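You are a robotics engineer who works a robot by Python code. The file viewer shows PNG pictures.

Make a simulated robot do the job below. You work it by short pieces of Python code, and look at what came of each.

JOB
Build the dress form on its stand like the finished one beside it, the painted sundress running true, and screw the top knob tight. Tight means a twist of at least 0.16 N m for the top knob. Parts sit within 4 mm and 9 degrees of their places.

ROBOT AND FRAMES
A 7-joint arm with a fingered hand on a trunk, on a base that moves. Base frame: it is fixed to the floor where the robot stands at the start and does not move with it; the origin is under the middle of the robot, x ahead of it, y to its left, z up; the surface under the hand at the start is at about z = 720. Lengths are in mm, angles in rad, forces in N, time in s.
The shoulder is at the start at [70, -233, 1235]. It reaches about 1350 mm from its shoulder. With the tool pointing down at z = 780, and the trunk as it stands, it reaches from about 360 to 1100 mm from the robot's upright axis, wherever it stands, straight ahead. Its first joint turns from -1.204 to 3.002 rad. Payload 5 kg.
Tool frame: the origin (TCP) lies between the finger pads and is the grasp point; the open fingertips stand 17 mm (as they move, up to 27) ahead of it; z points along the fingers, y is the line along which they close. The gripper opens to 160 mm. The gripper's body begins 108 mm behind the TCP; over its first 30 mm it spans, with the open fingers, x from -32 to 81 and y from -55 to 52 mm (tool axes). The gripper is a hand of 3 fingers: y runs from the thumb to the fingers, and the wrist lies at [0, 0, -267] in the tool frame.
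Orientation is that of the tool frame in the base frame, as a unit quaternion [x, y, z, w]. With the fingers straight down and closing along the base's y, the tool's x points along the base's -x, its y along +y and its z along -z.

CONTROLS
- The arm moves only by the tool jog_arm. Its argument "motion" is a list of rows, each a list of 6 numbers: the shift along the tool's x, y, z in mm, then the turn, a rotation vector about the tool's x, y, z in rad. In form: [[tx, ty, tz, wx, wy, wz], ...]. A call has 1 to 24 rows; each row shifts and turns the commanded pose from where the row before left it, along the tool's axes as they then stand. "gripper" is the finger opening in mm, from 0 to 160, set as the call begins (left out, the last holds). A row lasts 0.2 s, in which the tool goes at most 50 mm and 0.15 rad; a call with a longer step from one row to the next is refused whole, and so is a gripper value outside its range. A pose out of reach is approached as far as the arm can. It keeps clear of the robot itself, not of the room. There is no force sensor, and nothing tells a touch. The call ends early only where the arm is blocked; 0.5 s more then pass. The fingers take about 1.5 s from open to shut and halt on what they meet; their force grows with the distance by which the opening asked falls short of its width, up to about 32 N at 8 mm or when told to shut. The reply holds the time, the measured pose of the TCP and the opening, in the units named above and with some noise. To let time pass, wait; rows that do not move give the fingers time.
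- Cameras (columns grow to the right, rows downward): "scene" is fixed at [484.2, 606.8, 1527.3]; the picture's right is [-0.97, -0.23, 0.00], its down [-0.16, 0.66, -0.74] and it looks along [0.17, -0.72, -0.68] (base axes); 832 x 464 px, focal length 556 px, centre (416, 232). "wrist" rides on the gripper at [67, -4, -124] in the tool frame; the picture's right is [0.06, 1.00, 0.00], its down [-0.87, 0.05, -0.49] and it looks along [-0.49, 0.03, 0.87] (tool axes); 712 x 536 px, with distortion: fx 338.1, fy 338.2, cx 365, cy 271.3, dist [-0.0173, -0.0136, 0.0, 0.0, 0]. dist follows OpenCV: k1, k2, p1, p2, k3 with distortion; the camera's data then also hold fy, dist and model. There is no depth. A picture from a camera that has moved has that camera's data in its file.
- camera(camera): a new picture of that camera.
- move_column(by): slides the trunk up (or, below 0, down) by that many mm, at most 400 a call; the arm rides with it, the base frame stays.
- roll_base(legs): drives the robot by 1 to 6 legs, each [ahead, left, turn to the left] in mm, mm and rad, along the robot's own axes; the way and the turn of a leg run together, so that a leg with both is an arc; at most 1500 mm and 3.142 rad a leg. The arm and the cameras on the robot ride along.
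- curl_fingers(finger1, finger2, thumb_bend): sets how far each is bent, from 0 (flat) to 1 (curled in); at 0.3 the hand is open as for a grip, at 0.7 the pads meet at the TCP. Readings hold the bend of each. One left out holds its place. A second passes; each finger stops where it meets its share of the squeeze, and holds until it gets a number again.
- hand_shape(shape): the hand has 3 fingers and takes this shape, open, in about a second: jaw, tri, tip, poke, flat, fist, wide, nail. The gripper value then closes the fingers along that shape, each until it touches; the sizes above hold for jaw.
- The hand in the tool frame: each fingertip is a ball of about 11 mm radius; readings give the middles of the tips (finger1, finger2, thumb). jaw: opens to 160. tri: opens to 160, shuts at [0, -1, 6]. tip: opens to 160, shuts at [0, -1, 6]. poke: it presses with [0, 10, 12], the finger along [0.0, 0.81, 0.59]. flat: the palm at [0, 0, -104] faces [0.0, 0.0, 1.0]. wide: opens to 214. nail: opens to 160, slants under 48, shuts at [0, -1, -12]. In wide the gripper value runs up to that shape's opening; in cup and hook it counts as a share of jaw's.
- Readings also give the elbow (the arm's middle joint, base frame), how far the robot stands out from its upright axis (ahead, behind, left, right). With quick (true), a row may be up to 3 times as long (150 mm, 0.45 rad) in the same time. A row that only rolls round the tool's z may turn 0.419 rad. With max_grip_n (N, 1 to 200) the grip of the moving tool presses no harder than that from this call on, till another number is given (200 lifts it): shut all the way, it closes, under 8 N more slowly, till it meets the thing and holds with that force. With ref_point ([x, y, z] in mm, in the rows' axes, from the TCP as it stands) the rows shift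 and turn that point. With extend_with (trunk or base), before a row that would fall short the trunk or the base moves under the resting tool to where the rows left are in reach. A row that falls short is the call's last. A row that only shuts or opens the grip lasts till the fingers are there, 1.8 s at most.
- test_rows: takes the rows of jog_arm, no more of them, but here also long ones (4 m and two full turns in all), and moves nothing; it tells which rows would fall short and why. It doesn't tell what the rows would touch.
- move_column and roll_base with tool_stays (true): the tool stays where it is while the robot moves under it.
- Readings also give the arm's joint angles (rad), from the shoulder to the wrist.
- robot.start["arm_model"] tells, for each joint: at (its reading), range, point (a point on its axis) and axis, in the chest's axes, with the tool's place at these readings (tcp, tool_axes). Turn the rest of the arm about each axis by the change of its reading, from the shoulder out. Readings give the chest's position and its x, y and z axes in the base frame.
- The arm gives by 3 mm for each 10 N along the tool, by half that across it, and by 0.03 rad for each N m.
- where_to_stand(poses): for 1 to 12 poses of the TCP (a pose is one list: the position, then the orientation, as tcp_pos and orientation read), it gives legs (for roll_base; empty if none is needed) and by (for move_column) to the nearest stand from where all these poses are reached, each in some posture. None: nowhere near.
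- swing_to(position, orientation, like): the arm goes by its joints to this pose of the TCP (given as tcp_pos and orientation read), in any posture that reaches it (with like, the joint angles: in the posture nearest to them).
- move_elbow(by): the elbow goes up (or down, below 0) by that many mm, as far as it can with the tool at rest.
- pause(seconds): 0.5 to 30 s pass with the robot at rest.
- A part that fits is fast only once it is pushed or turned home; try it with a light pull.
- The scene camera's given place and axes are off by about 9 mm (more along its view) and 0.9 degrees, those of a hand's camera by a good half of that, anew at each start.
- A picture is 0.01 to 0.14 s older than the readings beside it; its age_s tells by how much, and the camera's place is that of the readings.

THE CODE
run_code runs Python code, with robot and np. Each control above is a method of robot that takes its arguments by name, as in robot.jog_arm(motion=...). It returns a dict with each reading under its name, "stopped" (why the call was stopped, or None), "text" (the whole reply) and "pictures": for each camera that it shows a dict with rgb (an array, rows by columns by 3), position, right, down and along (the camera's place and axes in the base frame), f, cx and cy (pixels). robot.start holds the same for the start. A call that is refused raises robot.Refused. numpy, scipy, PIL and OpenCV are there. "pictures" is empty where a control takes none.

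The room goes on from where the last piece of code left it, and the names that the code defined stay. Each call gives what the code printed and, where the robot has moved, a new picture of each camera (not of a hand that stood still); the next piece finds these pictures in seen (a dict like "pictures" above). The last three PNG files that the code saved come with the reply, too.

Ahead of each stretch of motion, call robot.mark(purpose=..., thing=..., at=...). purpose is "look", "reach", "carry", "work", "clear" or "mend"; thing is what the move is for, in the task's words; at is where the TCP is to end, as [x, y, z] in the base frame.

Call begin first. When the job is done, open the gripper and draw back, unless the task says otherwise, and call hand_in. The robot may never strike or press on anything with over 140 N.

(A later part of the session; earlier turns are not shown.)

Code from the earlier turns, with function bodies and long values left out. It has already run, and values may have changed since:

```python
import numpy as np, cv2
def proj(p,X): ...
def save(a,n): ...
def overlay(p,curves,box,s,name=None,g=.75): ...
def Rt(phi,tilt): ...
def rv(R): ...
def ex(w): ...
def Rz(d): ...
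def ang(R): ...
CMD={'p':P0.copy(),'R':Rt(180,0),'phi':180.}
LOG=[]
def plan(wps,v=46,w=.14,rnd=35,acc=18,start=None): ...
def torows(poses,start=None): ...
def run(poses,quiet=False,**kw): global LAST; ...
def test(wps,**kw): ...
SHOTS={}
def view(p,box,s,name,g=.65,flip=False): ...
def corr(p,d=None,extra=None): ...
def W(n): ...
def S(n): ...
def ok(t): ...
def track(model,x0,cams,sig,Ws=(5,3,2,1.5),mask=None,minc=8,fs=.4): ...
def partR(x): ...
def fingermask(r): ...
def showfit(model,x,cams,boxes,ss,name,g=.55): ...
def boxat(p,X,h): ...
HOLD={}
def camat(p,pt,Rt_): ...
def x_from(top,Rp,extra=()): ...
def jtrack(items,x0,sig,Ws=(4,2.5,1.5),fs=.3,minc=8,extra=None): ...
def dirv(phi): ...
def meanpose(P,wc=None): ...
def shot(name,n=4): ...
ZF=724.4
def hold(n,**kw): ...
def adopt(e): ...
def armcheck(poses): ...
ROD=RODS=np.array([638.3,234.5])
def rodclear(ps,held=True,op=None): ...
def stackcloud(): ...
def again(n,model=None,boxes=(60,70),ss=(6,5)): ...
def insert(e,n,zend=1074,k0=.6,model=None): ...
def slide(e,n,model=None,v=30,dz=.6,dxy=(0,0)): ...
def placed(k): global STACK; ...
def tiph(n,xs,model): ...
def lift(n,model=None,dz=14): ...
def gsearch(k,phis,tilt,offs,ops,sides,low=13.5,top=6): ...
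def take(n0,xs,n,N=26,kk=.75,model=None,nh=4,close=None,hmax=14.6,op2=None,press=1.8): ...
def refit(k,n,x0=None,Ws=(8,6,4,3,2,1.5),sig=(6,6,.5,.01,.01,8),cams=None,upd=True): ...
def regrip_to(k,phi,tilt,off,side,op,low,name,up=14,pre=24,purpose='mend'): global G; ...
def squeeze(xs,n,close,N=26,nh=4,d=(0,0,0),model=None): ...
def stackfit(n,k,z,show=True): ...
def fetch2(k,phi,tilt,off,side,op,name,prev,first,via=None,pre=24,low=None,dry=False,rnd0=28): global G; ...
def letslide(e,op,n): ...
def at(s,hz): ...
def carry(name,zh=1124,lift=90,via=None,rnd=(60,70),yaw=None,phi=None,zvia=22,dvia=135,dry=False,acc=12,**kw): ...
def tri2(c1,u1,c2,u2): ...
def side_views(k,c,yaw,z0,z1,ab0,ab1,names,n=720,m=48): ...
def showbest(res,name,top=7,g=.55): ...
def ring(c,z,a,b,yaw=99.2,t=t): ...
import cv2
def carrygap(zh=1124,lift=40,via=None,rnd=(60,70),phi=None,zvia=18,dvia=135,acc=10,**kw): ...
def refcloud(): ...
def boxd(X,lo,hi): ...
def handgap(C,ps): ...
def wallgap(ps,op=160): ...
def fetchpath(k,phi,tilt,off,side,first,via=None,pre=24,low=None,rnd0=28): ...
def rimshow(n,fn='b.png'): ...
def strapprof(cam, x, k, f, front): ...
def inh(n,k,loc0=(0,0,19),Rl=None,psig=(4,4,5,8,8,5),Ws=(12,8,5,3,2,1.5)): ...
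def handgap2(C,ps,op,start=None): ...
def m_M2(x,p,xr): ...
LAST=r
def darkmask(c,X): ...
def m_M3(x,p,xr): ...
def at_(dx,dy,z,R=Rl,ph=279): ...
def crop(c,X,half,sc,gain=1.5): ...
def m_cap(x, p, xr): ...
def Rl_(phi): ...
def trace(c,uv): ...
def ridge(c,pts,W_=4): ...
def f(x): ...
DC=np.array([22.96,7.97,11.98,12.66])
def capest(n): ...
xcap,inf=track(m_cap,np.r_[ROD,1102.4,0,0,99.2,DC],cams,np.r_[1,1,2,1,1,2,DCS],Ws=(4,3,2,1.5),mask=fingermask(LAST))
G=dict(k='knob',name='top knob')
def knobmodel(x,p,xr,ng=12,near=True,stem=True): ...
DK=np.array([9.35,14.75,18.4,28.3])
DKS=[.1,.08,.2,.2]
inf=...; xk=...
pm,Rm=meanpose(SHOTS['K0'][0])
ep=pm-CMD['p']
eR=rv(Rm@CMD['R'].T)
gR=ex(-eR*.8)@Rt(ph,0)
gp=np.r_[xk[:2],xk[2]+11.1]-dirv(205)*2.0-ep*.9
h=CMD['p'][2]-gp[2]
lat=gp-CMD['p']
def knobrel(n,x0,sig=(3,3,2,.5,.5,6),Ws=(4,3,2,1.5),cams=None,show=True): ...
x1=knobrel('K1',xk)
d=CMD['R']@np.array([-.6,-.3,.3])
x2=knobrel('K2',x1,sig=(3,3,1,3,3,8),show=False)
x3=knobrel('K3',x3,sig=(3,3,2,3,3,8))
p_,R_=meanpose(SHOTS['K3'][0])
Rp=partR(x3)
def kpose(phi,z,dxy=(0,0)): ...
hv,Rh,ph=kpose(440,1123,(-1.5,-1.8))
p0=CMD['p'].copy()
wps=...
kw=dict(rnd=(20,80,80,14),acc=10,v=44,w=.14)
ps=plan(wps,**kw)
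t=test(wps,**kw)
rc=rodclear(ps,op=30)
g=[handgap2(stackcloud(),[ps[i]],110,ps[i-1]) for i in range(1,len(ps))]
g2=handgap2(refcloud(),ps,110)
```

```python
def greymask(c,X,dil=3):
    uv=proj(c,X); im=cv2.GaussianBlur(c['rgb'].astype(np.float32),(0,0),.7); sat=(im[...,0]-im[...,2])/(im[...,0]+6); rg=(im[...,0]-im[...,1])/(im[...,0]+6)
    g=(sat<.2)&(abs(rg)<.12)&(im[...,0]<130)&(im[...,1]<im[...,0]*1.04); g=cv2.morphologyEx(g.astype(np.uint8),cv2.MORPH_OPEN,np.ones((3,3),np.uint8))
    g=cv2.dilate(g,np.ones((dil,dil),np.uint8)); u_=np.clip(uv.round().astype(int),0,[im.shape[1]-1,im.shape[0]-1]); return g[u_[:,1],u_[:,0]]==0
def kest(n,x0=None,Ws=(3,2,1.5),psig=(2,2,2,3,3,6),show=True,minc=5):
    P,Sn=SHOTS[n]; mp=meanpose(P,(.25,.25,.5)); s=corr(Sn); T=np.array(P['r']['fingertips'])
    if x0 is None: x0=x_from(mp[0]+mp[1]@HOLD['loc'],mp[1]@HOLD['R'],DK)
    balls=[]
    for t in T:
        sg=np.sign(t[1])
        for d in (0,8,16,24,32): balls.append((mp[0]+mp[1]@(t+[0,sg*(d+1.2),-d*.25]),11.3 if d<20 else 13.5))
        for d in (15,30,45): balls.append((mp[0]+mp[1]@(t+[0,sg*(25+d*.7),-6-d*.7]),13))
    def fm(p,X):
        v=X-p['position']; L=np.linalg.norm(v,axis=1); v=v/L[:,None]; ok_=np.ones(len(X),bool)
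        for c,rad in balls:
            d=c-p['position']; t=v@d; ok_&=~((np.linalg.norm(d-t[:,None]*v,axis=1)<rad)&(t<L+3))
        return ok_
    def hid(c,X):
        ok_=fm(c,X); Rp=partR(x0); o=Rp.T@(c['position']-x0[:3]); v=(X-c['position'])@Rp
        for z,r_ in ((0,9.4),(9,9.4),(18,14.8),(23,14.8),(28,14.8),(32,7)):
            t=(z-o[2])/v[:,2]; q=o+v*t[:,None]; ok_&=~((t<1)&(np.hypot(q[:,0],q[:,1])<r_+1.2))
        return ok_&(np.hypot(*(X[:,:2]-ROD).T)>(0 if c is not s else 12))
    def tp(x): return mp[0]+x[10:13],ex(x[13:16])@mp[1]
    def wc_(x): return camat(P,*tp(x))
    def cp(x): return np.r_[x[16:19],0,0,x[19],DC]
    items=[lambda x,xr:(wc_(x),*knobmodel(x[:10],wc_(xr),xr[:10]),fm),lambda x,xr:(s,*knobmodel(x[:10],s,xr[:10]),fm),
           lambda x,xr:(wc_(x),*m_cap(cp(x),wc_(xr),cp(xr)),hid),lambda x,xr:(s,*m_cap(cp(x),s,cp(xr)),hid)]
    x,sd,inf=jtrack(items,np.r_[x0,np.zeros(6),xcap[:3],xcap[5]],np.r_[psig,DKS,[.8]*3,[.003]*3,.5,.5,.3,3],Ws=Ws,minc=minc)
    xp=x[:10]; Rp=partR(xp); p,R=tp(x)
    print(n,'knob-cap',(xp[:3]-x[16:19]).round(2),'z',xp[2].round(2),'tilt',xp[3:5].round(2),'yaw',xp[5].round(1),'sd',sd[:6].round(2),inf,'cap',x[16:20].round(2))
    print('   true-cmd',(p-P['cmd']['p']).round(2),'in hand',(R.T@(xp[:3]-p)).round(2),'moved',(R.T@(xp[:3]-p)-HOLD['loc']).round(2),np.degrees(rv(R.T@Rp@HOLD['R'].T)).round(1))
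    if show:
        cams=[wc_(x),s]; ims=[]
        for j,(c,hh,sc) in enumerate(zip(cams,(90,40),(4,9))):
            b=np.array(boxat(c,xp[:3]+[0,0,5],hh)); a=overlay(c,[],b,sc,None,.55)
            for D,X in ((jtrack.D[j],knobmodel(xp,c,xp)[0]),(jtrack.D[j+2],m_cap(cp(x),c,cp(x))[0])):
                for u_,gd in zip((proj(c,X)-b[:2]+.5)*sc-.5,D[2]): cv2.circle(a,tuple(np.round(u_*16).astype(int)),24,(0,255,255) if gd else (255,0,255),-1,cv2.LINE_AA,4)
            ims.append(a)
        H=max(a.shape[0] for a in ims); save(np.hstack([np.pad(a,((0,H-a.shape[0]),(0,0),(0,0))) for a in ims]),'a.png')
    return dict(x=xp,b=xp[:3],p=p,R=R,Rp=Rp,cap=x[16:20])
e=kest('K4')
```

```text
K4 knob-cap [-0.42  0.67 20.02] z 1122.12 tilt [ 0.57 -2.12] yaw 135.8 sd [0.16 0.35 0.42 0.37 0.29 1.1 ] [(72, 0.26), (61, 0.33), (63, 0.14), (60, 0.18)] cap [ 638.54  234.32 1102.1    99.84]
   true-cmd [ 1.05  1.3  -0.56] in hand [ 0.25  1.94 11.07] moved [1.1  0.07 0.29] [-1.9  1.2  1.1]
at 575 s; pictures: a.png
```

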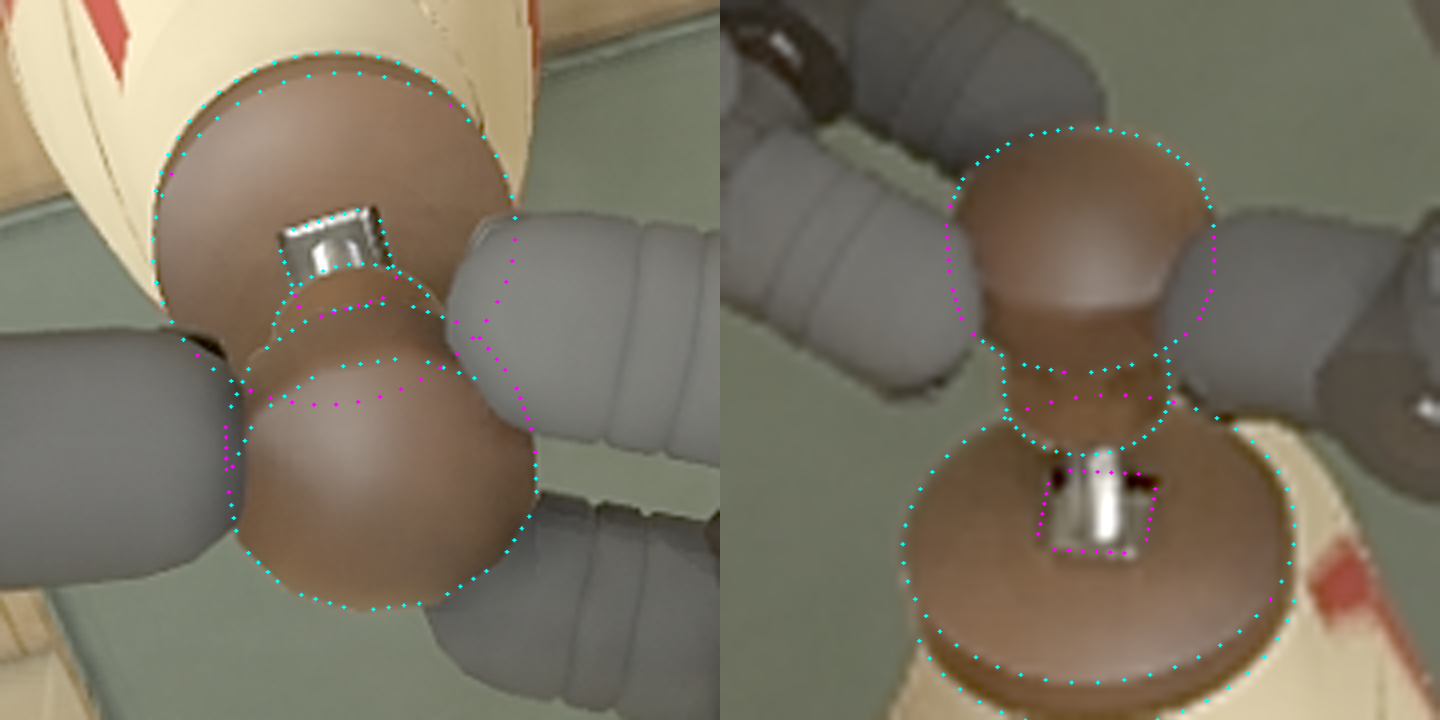

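```python
adopt(e); KD=dict(ep=e['p']-CMD['p'],eR=rv(e['R']@CMD['R'].T),c=np.array([638.35,234.35]))
def kcmd(phi,z,k=1.):
    p,R,_=kpose(phi,z,KD['c']-ROD); return p-KD['ep']*k,ex(-KD['eR']*k)@R,phi
print(KD)
run([kcmd(440,z) for z in (1120.5,1118,1116,1114,1112.5)]); shot('K5',4); e=kest('K5')
```

```text
{'ep': array([ 1.05 ,  1.301, -0.562]), 'eR': array([-0.005,  0.   , -0.008]), 'c': array([638.35, 234.35])}
t 575.8 tcp [ 635.4  235.5 1125.6] ang [80.17  3.27  2.64] | err [0.4 1.7 1.6] [-0.53 -0.12 -0.37] w 18.8 stop None
   tips [[14.0, 17.7, -12.5], [-15.4, 18.5, -13.1], [-0.8, -20.3, -14.0]] q [2.407, 0.168, -2.061, 1.937, -1.049, 0.628, -2.82] elbow [457.4, -125.8, 1635.9] out [721.0, 280.0, 280.0, 385.0]
K5 knob-cap [ 0.69  0.36 12.59] z 1114.72 tilt [ 0.39 -0.81] yaw 137.2 sd [0.16 0.33 0.41 0.35 0.3  1.22] [(71, 0.29), (61, 0.27), (53, 0.09), (55, 0.19)] cap [ 638.62  234.26 1102.13   97.53]
   true-cmd [1.79 0.92 0.8 ] in hand [ 0.92  2.07 10.18] moved [ 0.67  0.12 -0.89] [-0.7  0.8 -0.8]
at 576 s; pictures: scene, wrist, a.png
```

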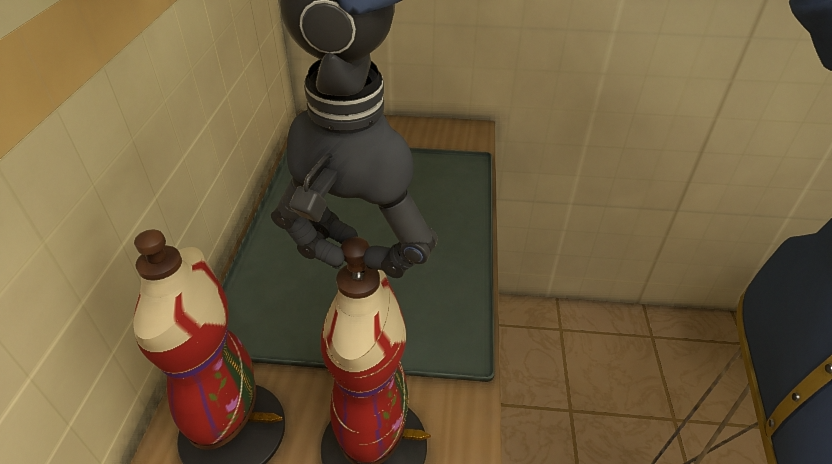

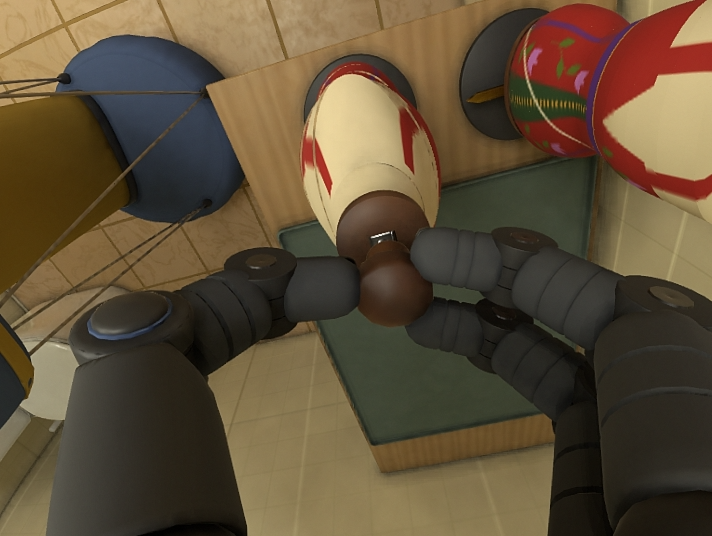

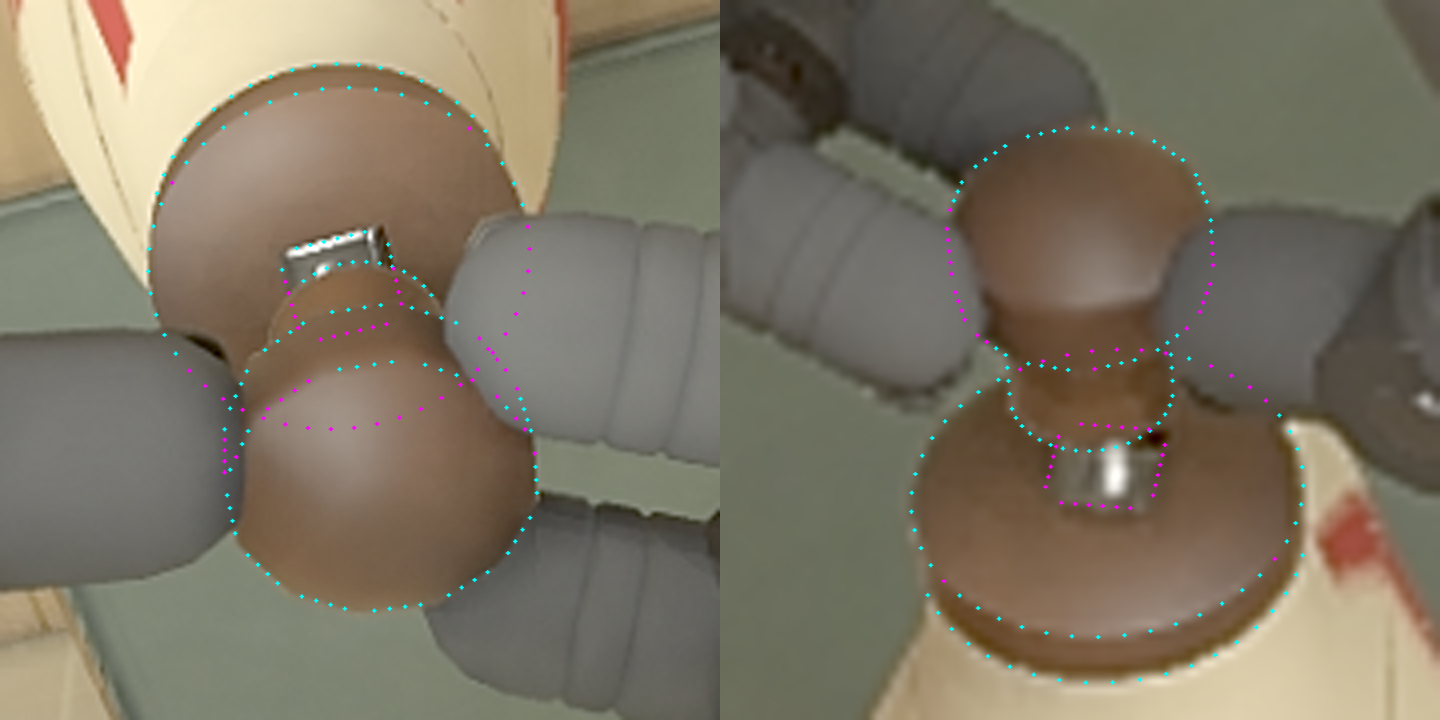

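```python
L0=HOLD['loc'].copy(); R0=HOLD['R'].copy(); adopt(e); HOLD['loc']=(HOLD['loc']+L0)/2; HOLD['R']=ex(rv(R0@HOLD['R'].T)*.4)@HOLD['R']
KD['ep']=np.array([1.75,1.25,-.4]); KD['eR']=(KD['eR']+rv(e['R']@CMD['R'].T))/2
robot.mark(purpose='work',thing='top knob',at=kcmd(110,1102)[0].tolist())
phs=[440,437,431]+list(np.arange(423,322,-8.2))+[319,317]
ps=[kcmd(p,1112.6-(440-p)/360*2) for p in phs]; t=robot.test_rows(motion=torows(ps)); print(len(ps),t['text'].split('\n')[0])
if ok(t): run(ps); shot('K6',4); e=kest('K6')
```

```text
18 every row is in reach
t 579.6 tcp [ 639.2  237.8 1123. ] ang [316.95   3.52   2.01] | err [0.9 3.  0.1] [-0.35 -0.06 -0.52] w 18.3 stop None
   tips [[14.0, 17.7, -12.5], [-15.4, 18.5, -13.1], [-0.8, -20.3, -14.0]] q [2.241, 0.262, -1.892, 1.881, -1.216, 0.634, -0.763] elbow [507.8, -174.2, 1565.2] out [725.0, 280.0, 280.0, 427.0]
K6 knob-cap [-0.53  0.38 10.35] z 1112.56 tilt [-0.86 -0.78] yaw 15.3 sd [0.17 0.23 0.27 0.3  0.33 1.13] [(64, 0.27), (60, 0.41), (53, 0.09), (53, 0.18)] cap [ 638.41  234.13 1102.21   98.59]
   true-cmd [0.71 1.84 0.32] in hand [ 1.32  1.96 10.65] moved [ 0.73 -0.05  0.03] [-0.3  1.3 -1.5]
at 580 s; pictures: scene, wrist, a.png
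```

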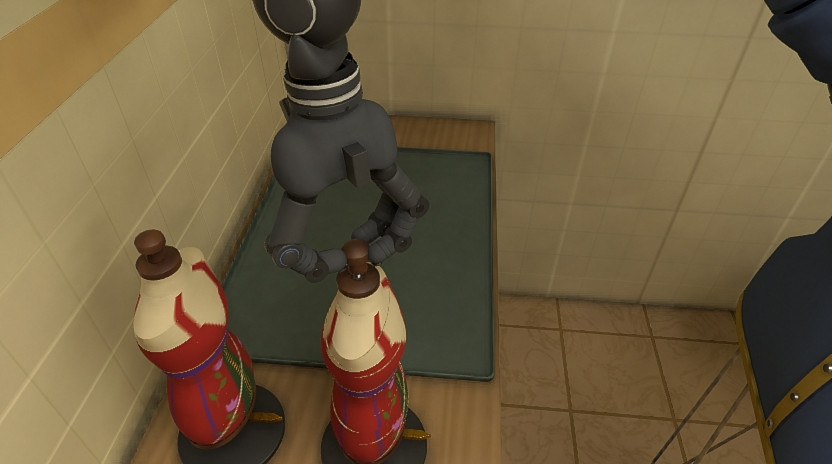

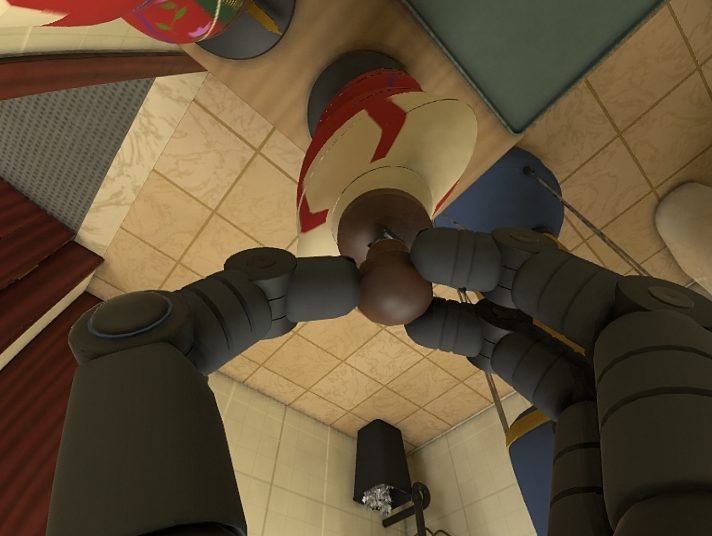

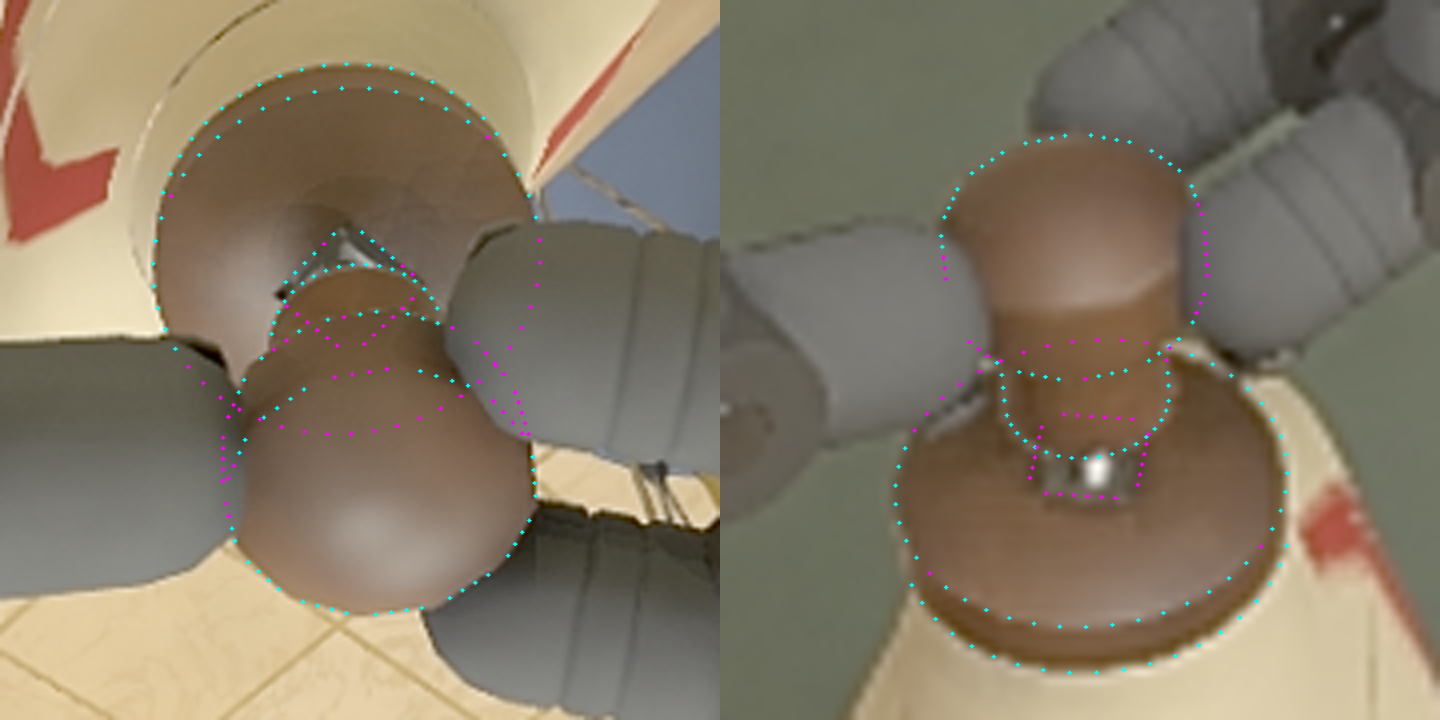

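```python
L0=HOLD['loc'].copy(); R0=HOLD['R'].copy(); adopt(e); HOLD['loc']=(HOLD['loc']+L0)/2; HOLD['R']=ex(rv(R0@HOLD['R'].T)*.5)@HOLD['R']
KD['ep']=np.array([1.2,1.7,0]); KD['eR']=(KD['eR']+rv(e['R']@CMD['R'].T))/2
phs=[313]+list(np.arange(305,280,-8.2))+[280]
phs=[313]+list(np.arange(305.2,195,-8.2))+[193,190]
ps=[kcmd(p,1111.8-min(1,(317-p)/100)*3.4) for p in phs]; t=robot.test_rows(motion=torows(ps)); print(len(ps),t['text'].split('\n')[0])
if ok(t): run(ps); shot('K7',4); e=kest('K7')
```

```text
17 every row is in reach
t 583.3 tcp [ 637.4  232.3 1117.2] ang [190.27   3.82   1.5 ] | err [-0.3  1.9 -1.8] [-0.87  0.22 -0.21] w 17.7 stop None
   tips [[14.0, 17.7, -12.5], [-15.4, 18.5, -13.1], [-0.8, -20.3, -14.0]] q [2.236, 0.297, -1.859, 1.977, -1.204, 0.48, 1.518] elbow [506.4, -194.7, 1565.1] out [678.0, 280.0, 280.0, 447.0]
K7 knob-cap [-0.19  0.68  2.91] z 1105.14 tilt [0.05 1.74] yaw -111.7 sd [0.3  0.26 0.38 0.32 0.35 1.1 ] [(69, 0.17), (20, 0.45), (38, 0.09), (11, 0.08)] cap [ 638.11  234.32 1102.23   99.25]
   true-cmd [ 1.03  2.12 -1.96] in hand [ 1.2   2.27 11.92] moved [0.25 0.28 1.28] [-0.7  1.4 -0.4]
at 583 s; pictures: scene, wrist, a.png
```

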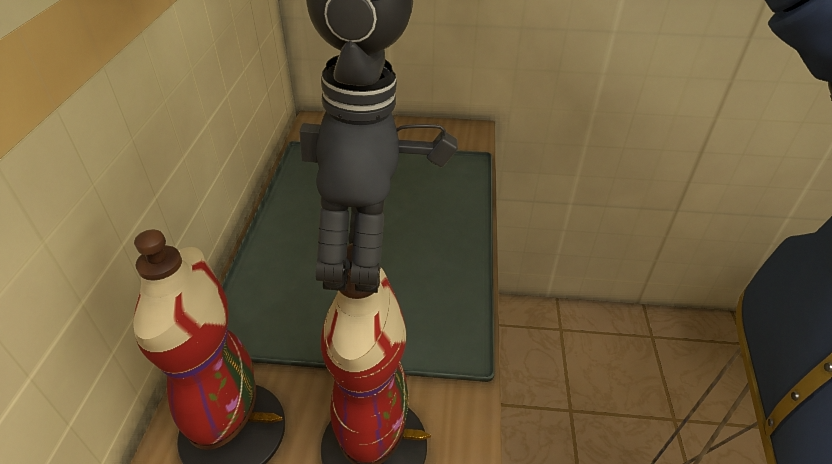

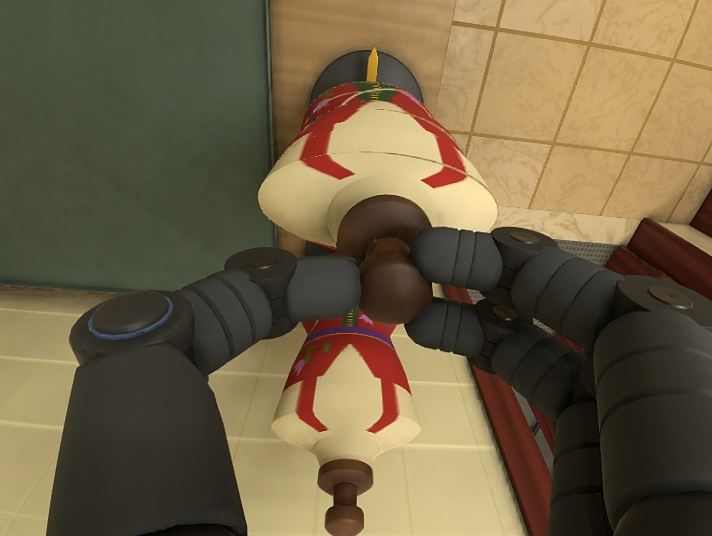

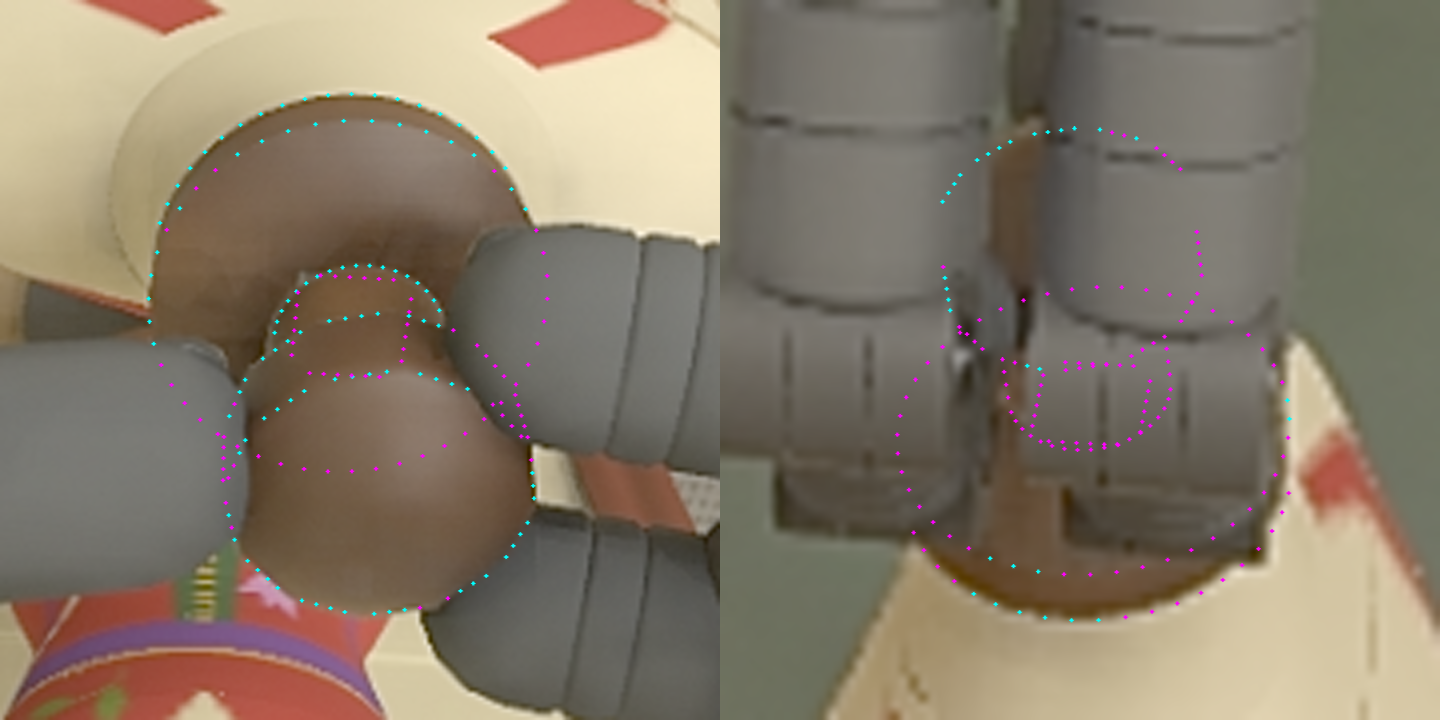

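```python
shot('k190b',4)
view(W('k190b'),(200,150,560,480),3,'b.png')
s=S('k190b'); b=boxat(s,np.r_[ROD,1115],70); view(s,b,6,'c.png')
e=kest('k190b')
```

```text
k190b knob-cap [-0.22  0.61  3.01] z 1105.26 tilt [-0.19  1.78] yaw -110.9 sd [0.26 0.26 0.39 0.32 0.34 1.14] [(70, 0.18), (22, 0.56), (38, 0.09), (11, 0.1)] cap [ 638.29  234.32 1102.25   99.25]
   true-cmd [ 1.16  2.1  -1.77] in hand [ 1.19  2.21 11.99] moved [0.24 0.23 1.35] [-0.5  1.5 -1.3]
at 583 s; pictures: b.png, c.png, a.png
```

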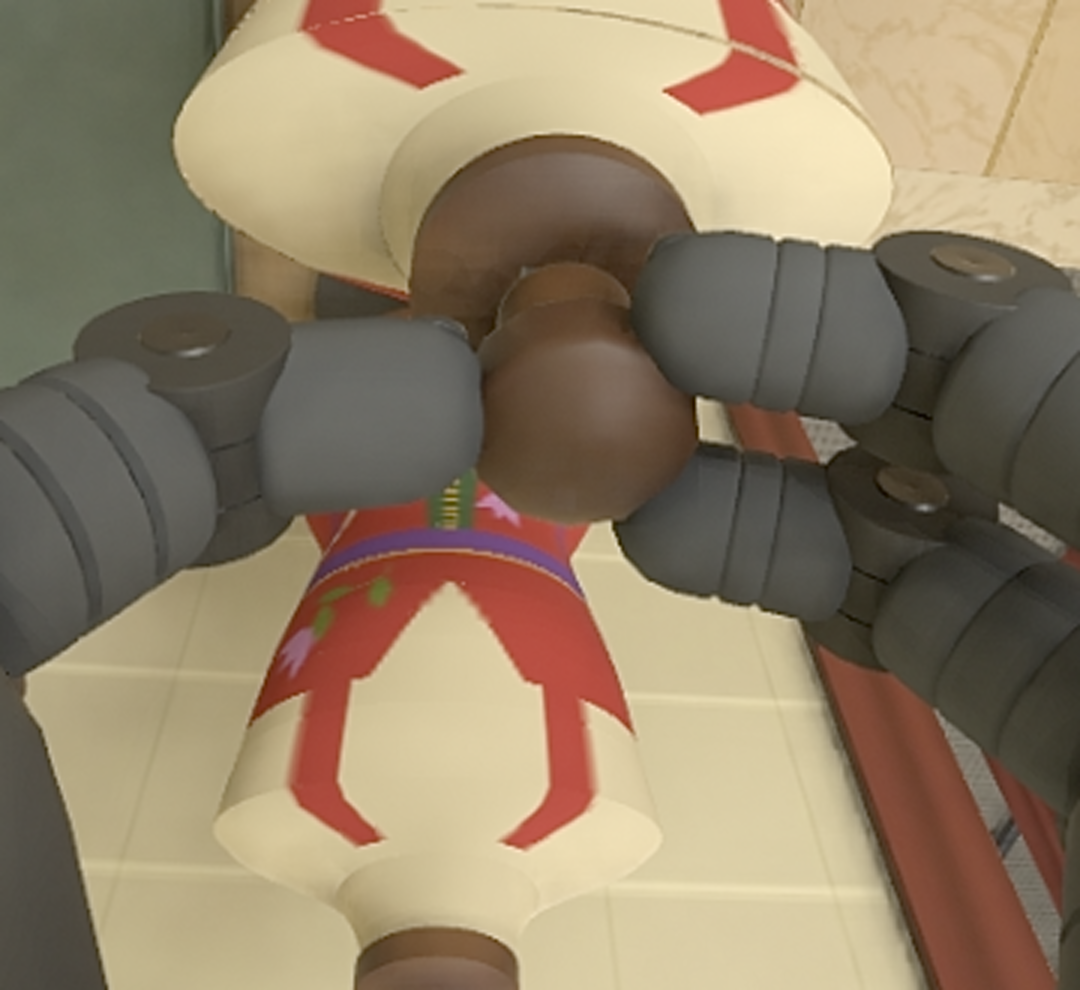

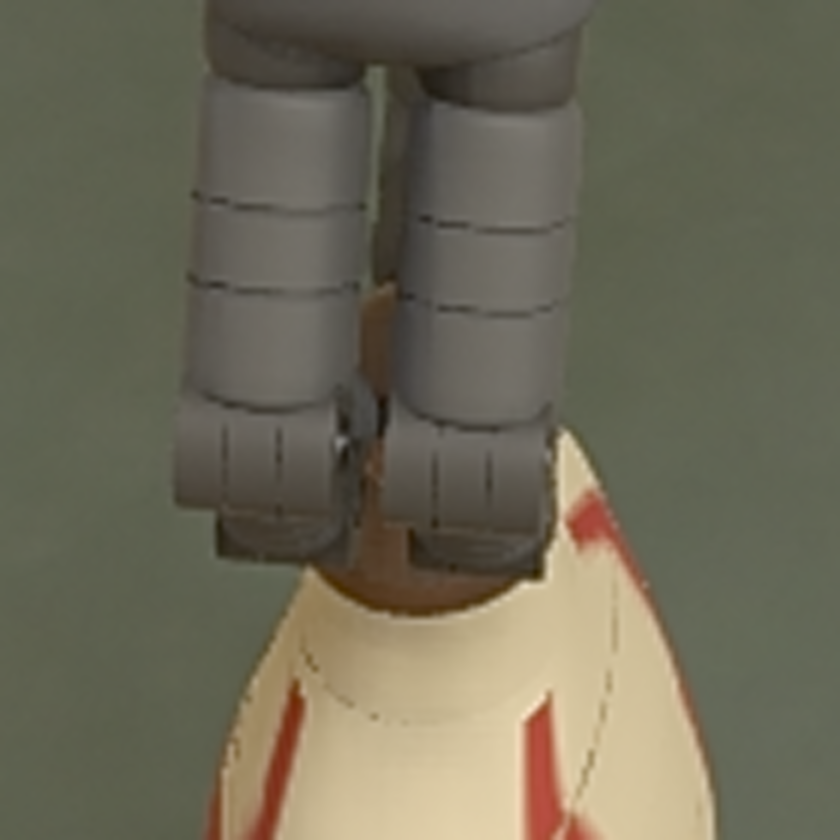

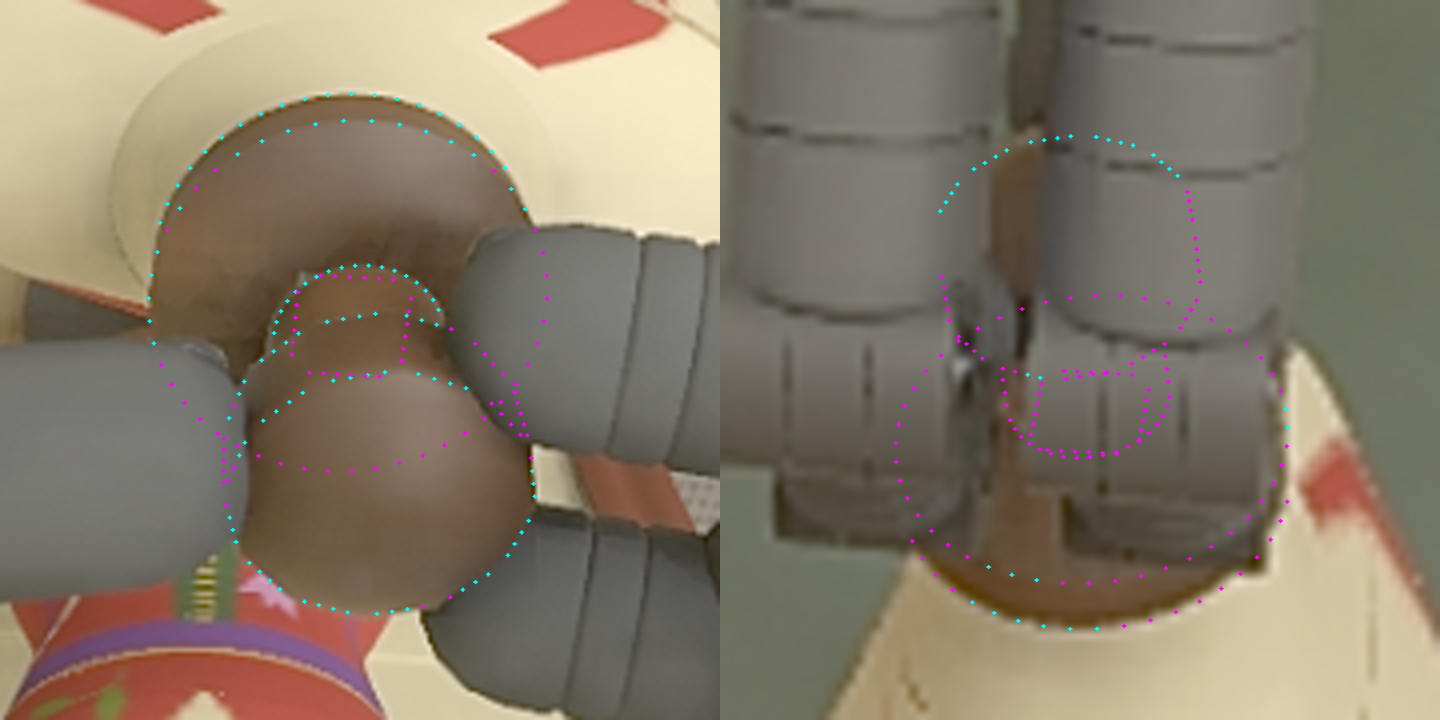

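```python
for r,c in LOG[-14:]:
    print(r['time_s'],c['phi'],np.round(c['p'],1),np.round(np.array(r['tcp_pos'])-c['p'],1),r['width'],r['joint angles'][-1],r['fingertips'])
print([k for k in SHOTS.keys()][-10:])
```

```text
557.7 302.35766278512904 [ 637.5  233.8 1121.5] [1.9 2.7 1.3] 34.1 -0.459 [[14.7, 28.2, -12.2], [-14.9, 28.9, -12.3], [0.3, -29.2, -12.7]]
558.9 302.42448336263226 [ 638.9  233.4 1102.7] [ 0.7  1.9 -0.1] 34.1 -0.454 [[14.7, 28.2, -12.2], [-14.9, 28.9, -12.3], [0.3, -29.2, -12.7]]
560.4 302.3108490499045 [ 638.2  233.5 1091. ] [1.4 2.6 0.7] 34.1 -0.443 [[14.7, 28.2, -12.2], [-14.9, 28.9, -12.3], [0.3, -29.2, -12.7]]
561.0 302.3108490499045 [ 638.2  233.5 1089.6] [1.  1.3 0.6] 34.1 -0.443 [[14.7, 28.2, -12.2], [-14.9, 28.9, -12.3], [0.3, -29.2, -12.7]]
562.1 302.3108490499045 [ 638.2  233.5 1089.6] [0.8 1.1 0.2] 49.3 -0.442 [[15.7, 33.9, -11.0], [-15.3, 34.9, -10.2], [-0.1, -35.6, -12.6]]
565.2 295.0 [678.6  83.4 762.7] [0.  1.9 0.8] 49.1 -0.531 [[15.2, 35.3, -10.8], [-15.3, 34.9, -10.2], [0.1, -36.4, -12.5]]
566.5 295 [681.   82.8 735.4] [0.3 0.  0.1] 34.2 -0.564 [[15.3, 27.3, -11.5], [-14.2, 28.4, -11.7], [0.3, -30.5, -13.3]]
568.3 295 [681.   83.5 735.1] [ 1.2 -0.5  0.7] 18.8 -0.564 [[15.1, 18.3, -12.6], [-14.5, 19.4, -11.3], [-0.2, -18.8, -15.5]]
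568.6 295 [681.   83.5 735.1] [ 1.2 -0.5  0.7] 18.8 -0.564 [[15.1, 18.3, -12.6], [-14.5, 19.4, -11.3], [-0.2, -18.8, -15.5]]
569.7 295 [681.   83.5 747.1] [ 0.7 -0.3  0.5] 18.8 -0.56 [[15.1, 18.3, -12.6], [-14.5, 19.4, -11.3], [-0.2, -18.8, -15.5]]
574.7 440.0 [ 634.3  234.3 1133.6] [ 0.9  2.1 -0.5] 18.3 -2.791 [[14.0, 17.7, -12.5], [-15.9, 18.2, -12.7], [-0.8, -20.3, -14.0]]
575.8 440 [ 635.   233.8 1124. ] [0.4 1.7 1.6] 18.8 -2.82 [[14.0, 17.7, -12.5], [-15.4, 18.5, -13.1], [-0.8, -20.3, -14.0]]
579.6 317 [ 638.3  234.8 1122.9] [0.9 3.  0.1] 18.3 -0.763 [[14.0, 17.7, -12.5], [-15.4, 18.5, -13.1], [-0.8, -20.3, -14.0]]
583.3 190 [ 637.7  230.4 1119. ] [-0.3  1.9 -1.8] 17.7 1.518 [[14.0, 17.7, -12.5], [-15.4, 18.5, -13.1], [-0.8, -20.3, -14.0]]
['C7', 'K0', 'K1', 'K2', 'K3', 'K4', 'K5', 'K6', 'K7', 'k190b']
at 583 s; pictures: none, as the robot has not moved
```

```python
robot.mark(purpose='work',thing='top knob',at=[638,232,1116])
ph=np.linspace(190,112,11)[1:]; zz=np.linspace(1108.4,1105.4,11)[1:]
ps=[kcmd(a,z) for a,z in zip(ph,zz)]
print(ok(ps) if True else '')
print(np.round(torows(ps)[0],3))
r=run(ps)
shot('K8',4); e=kest('K8')
view(W('K8'),(200,150,560,480),3,'b.png')
s=S('K8'); b=boxat(s,np.r_[ROD,1115],60); view(s,b,7,'c.png')
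```

```text
Traceback (most recent call last):
  File "code265", line 4, in <module>
    print(ok(ps) if True else '')
          ~~^^^^
  File "code32", line 2, in ok
    def ok(t): return 'every row is in reach' in t['text']
                                                 ~^^^^^^^^
TypeError: list indices must be integers or slices, not str
at 583 s; pictures: none, as the robot has not moved
```

```python
t=robot.test_rows(motion=torows(ps)); print(t['text'][:300])
print(np.round(torows(ps)[0],3))
if ok(t):
    r=run(ps)
    shot('K8',4); e=kest('K8')
    view(W('K8'),(200,150,560,480),3,'b.png')
    s=S('K8'); b=boxat(s,np.r_[ROD,1115],60); view(s,b,7,'c.png')
```

```text
every row is in reach
fingertips at the last pose, as now bent (base frame): [[646.0, 255.0, 1127.0], [658.0, 227.0, 1130.0], [616.0, 227.0, 1128.0]]
[ 0.342 -0.013  0.276  0.01  -0.005  0.136]
t 585.7 tcp [ 636.5  233.6 1117.2] ang [112.02   4.41   1.87] | err [1.5 2.  1.2] [-0.63 -0.01 -0.48] w 18.4 stop None
   tips [[14.0, 17.7, -12.5], [-15.4, 18.5, -13.1], [-0.8, -20.3, -14.0]] q [2.264, 0.227, -1.888, 1.946, -1.253, 0.517, 2.871] elbow [505.9, -154.3, 1580.0] out [721.0, 280.0, 280.0, 409.0]
K8 knob-cap [-0.66  0.1   3.32] z 1105.52 tilt [0.89 1.74] yaw 170.9 sd [0.21 0.34 0.45 0.36 0.34 1.11] [(73, 0.32), (57, 0.26), (42, 0.09), (49, 0.17)] cap [ 638.38  234.33 1102.2    99.21]
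   true-cmd [1.33 1.5  0.38] in hand [ 1.54  1.36 10.84] moved [ 0.59 -0.62  0.2 ] [ 1.3  1.7 -1.4]
at 586 s; pictures: scene, wrist, a.png, b.png, c.png
```

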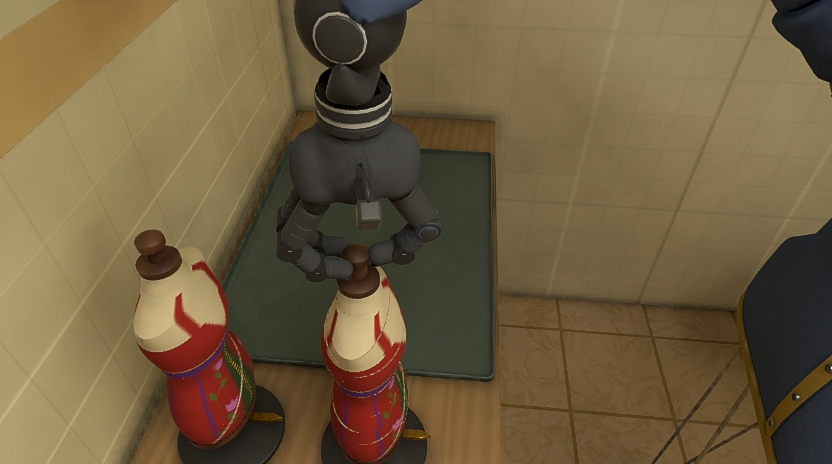

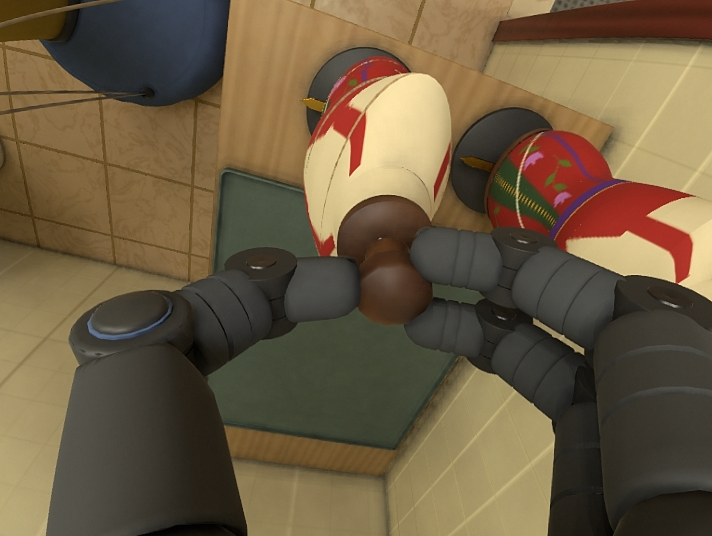

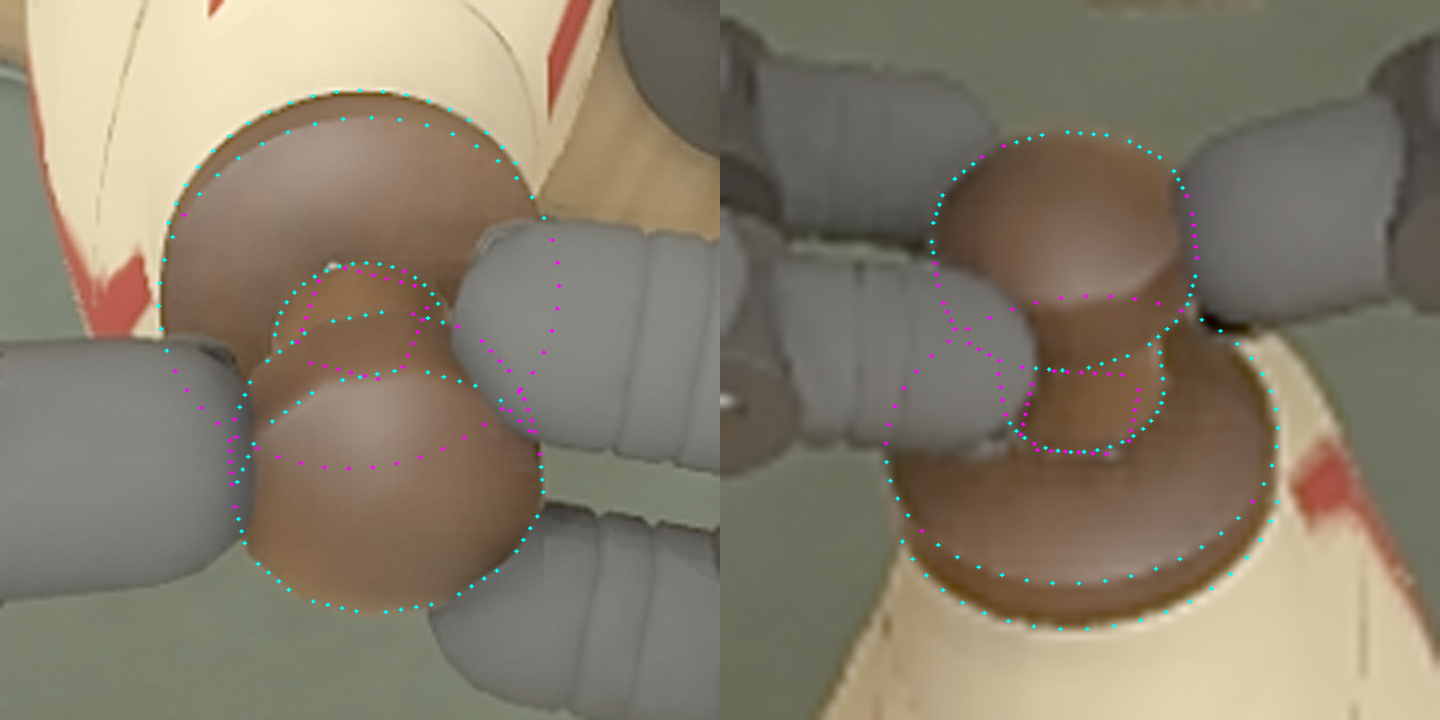

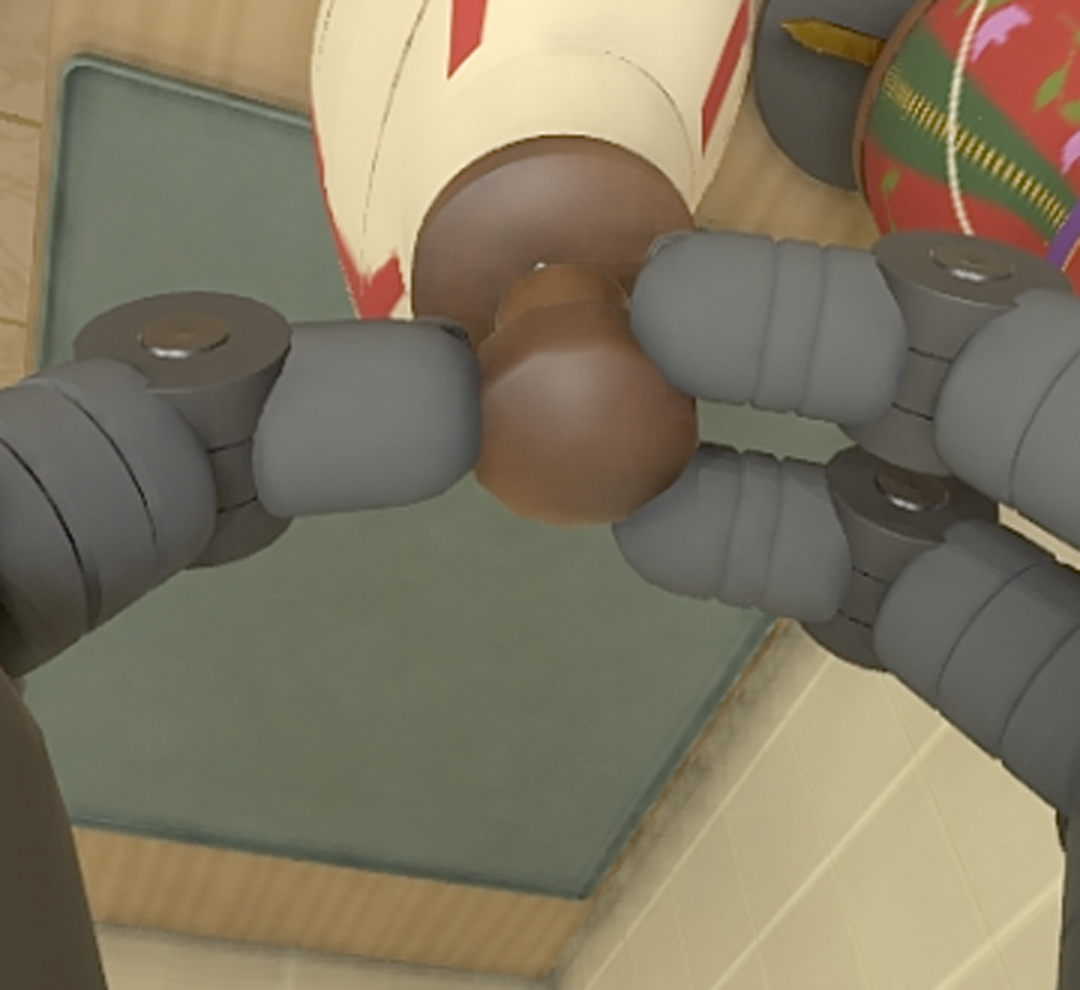

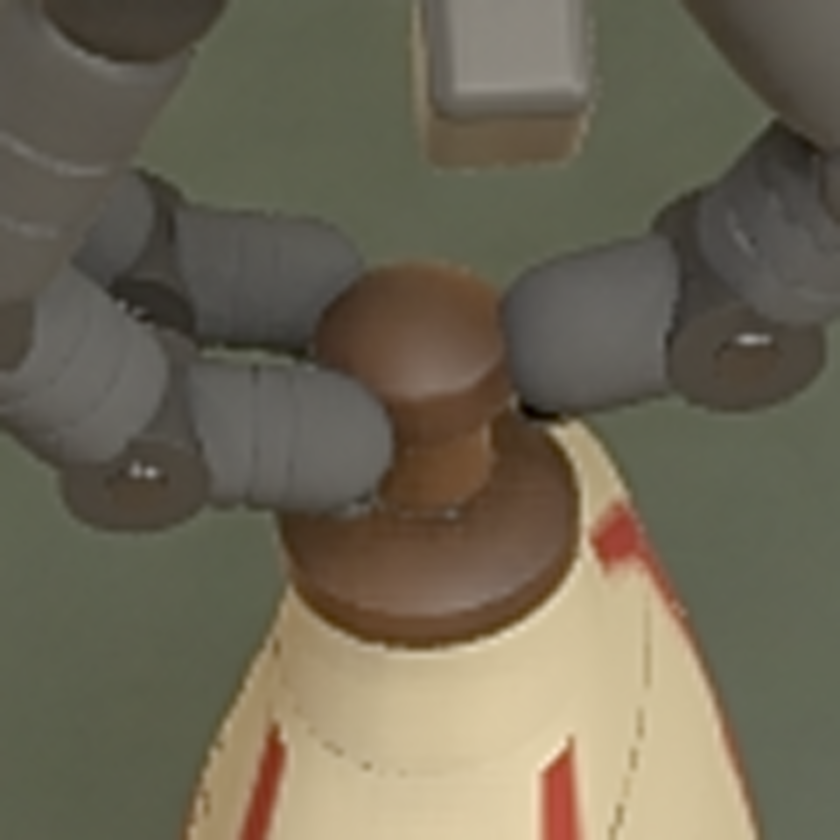

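```python
robot.mark(purpose='reach',thing='top knob',at=[638,232,1116])
HOLD_old=dict(HOLD)
HOLD['loc']=np.array([0.2,2.0,11.0]); HOLD['R']=np.diag([1.,-1,-1])
def upz(phi,z):   # hand upright, TCP on the rod's axis
    p=np.r_[KD['c'],z+11]-KD['ep']; return p,ex(-KD['eR'])@Rt(phi,0),phi
z0=1105.3
a=upz(118,z0); b=upz(433,z0); 
ps=[(CMD['p'],CMD['R'],CMD['phi'])]*2
rows=torows(ps+[a]); 
n=14; rows+= [[0,0,0,0,0,-np.radians(433-118)/n]]*n
last=kcmd(440,z0); rows+=torows([last],dict(p=b[0],R=b[1]))
print(np.round(rows,3)[[0,2,3,-1]])
# check that the chain ends where meant
p,R=CMD['p'].copy(),CMD['R'].copy()
for r_ in rows: p=p+R@np.array(r_[:3]); R=R@ex(np.array(r_[3:]))
print(p-last[0],rv(R.T@last[1]))
t=robot.test_rows(motion=[[float(x) for x in r_] for r_ in rows]); print(t['text'])
```

```text
[[ 0.     0.     0.     0.     0.     0.   ]
 [ 0.151  2.36  -0.216  0.031  0.074 -0.105]
 [ 0.     0.     0.     0.     0.    -0.393]
 [-0.428 -1.964  0.002 -0.    -0.    -0.122]]
[0. 0. 0.] [0. 0. 0.]
every row is in reach
fingertips at the last pose, as now bent (base frame): [[656.0, 246.0, 1128.0], [652.0, 217.0, 1128.0], [616.0, 238.0, 1129.0]]
at 586 s; pictures: scene, wrist
```

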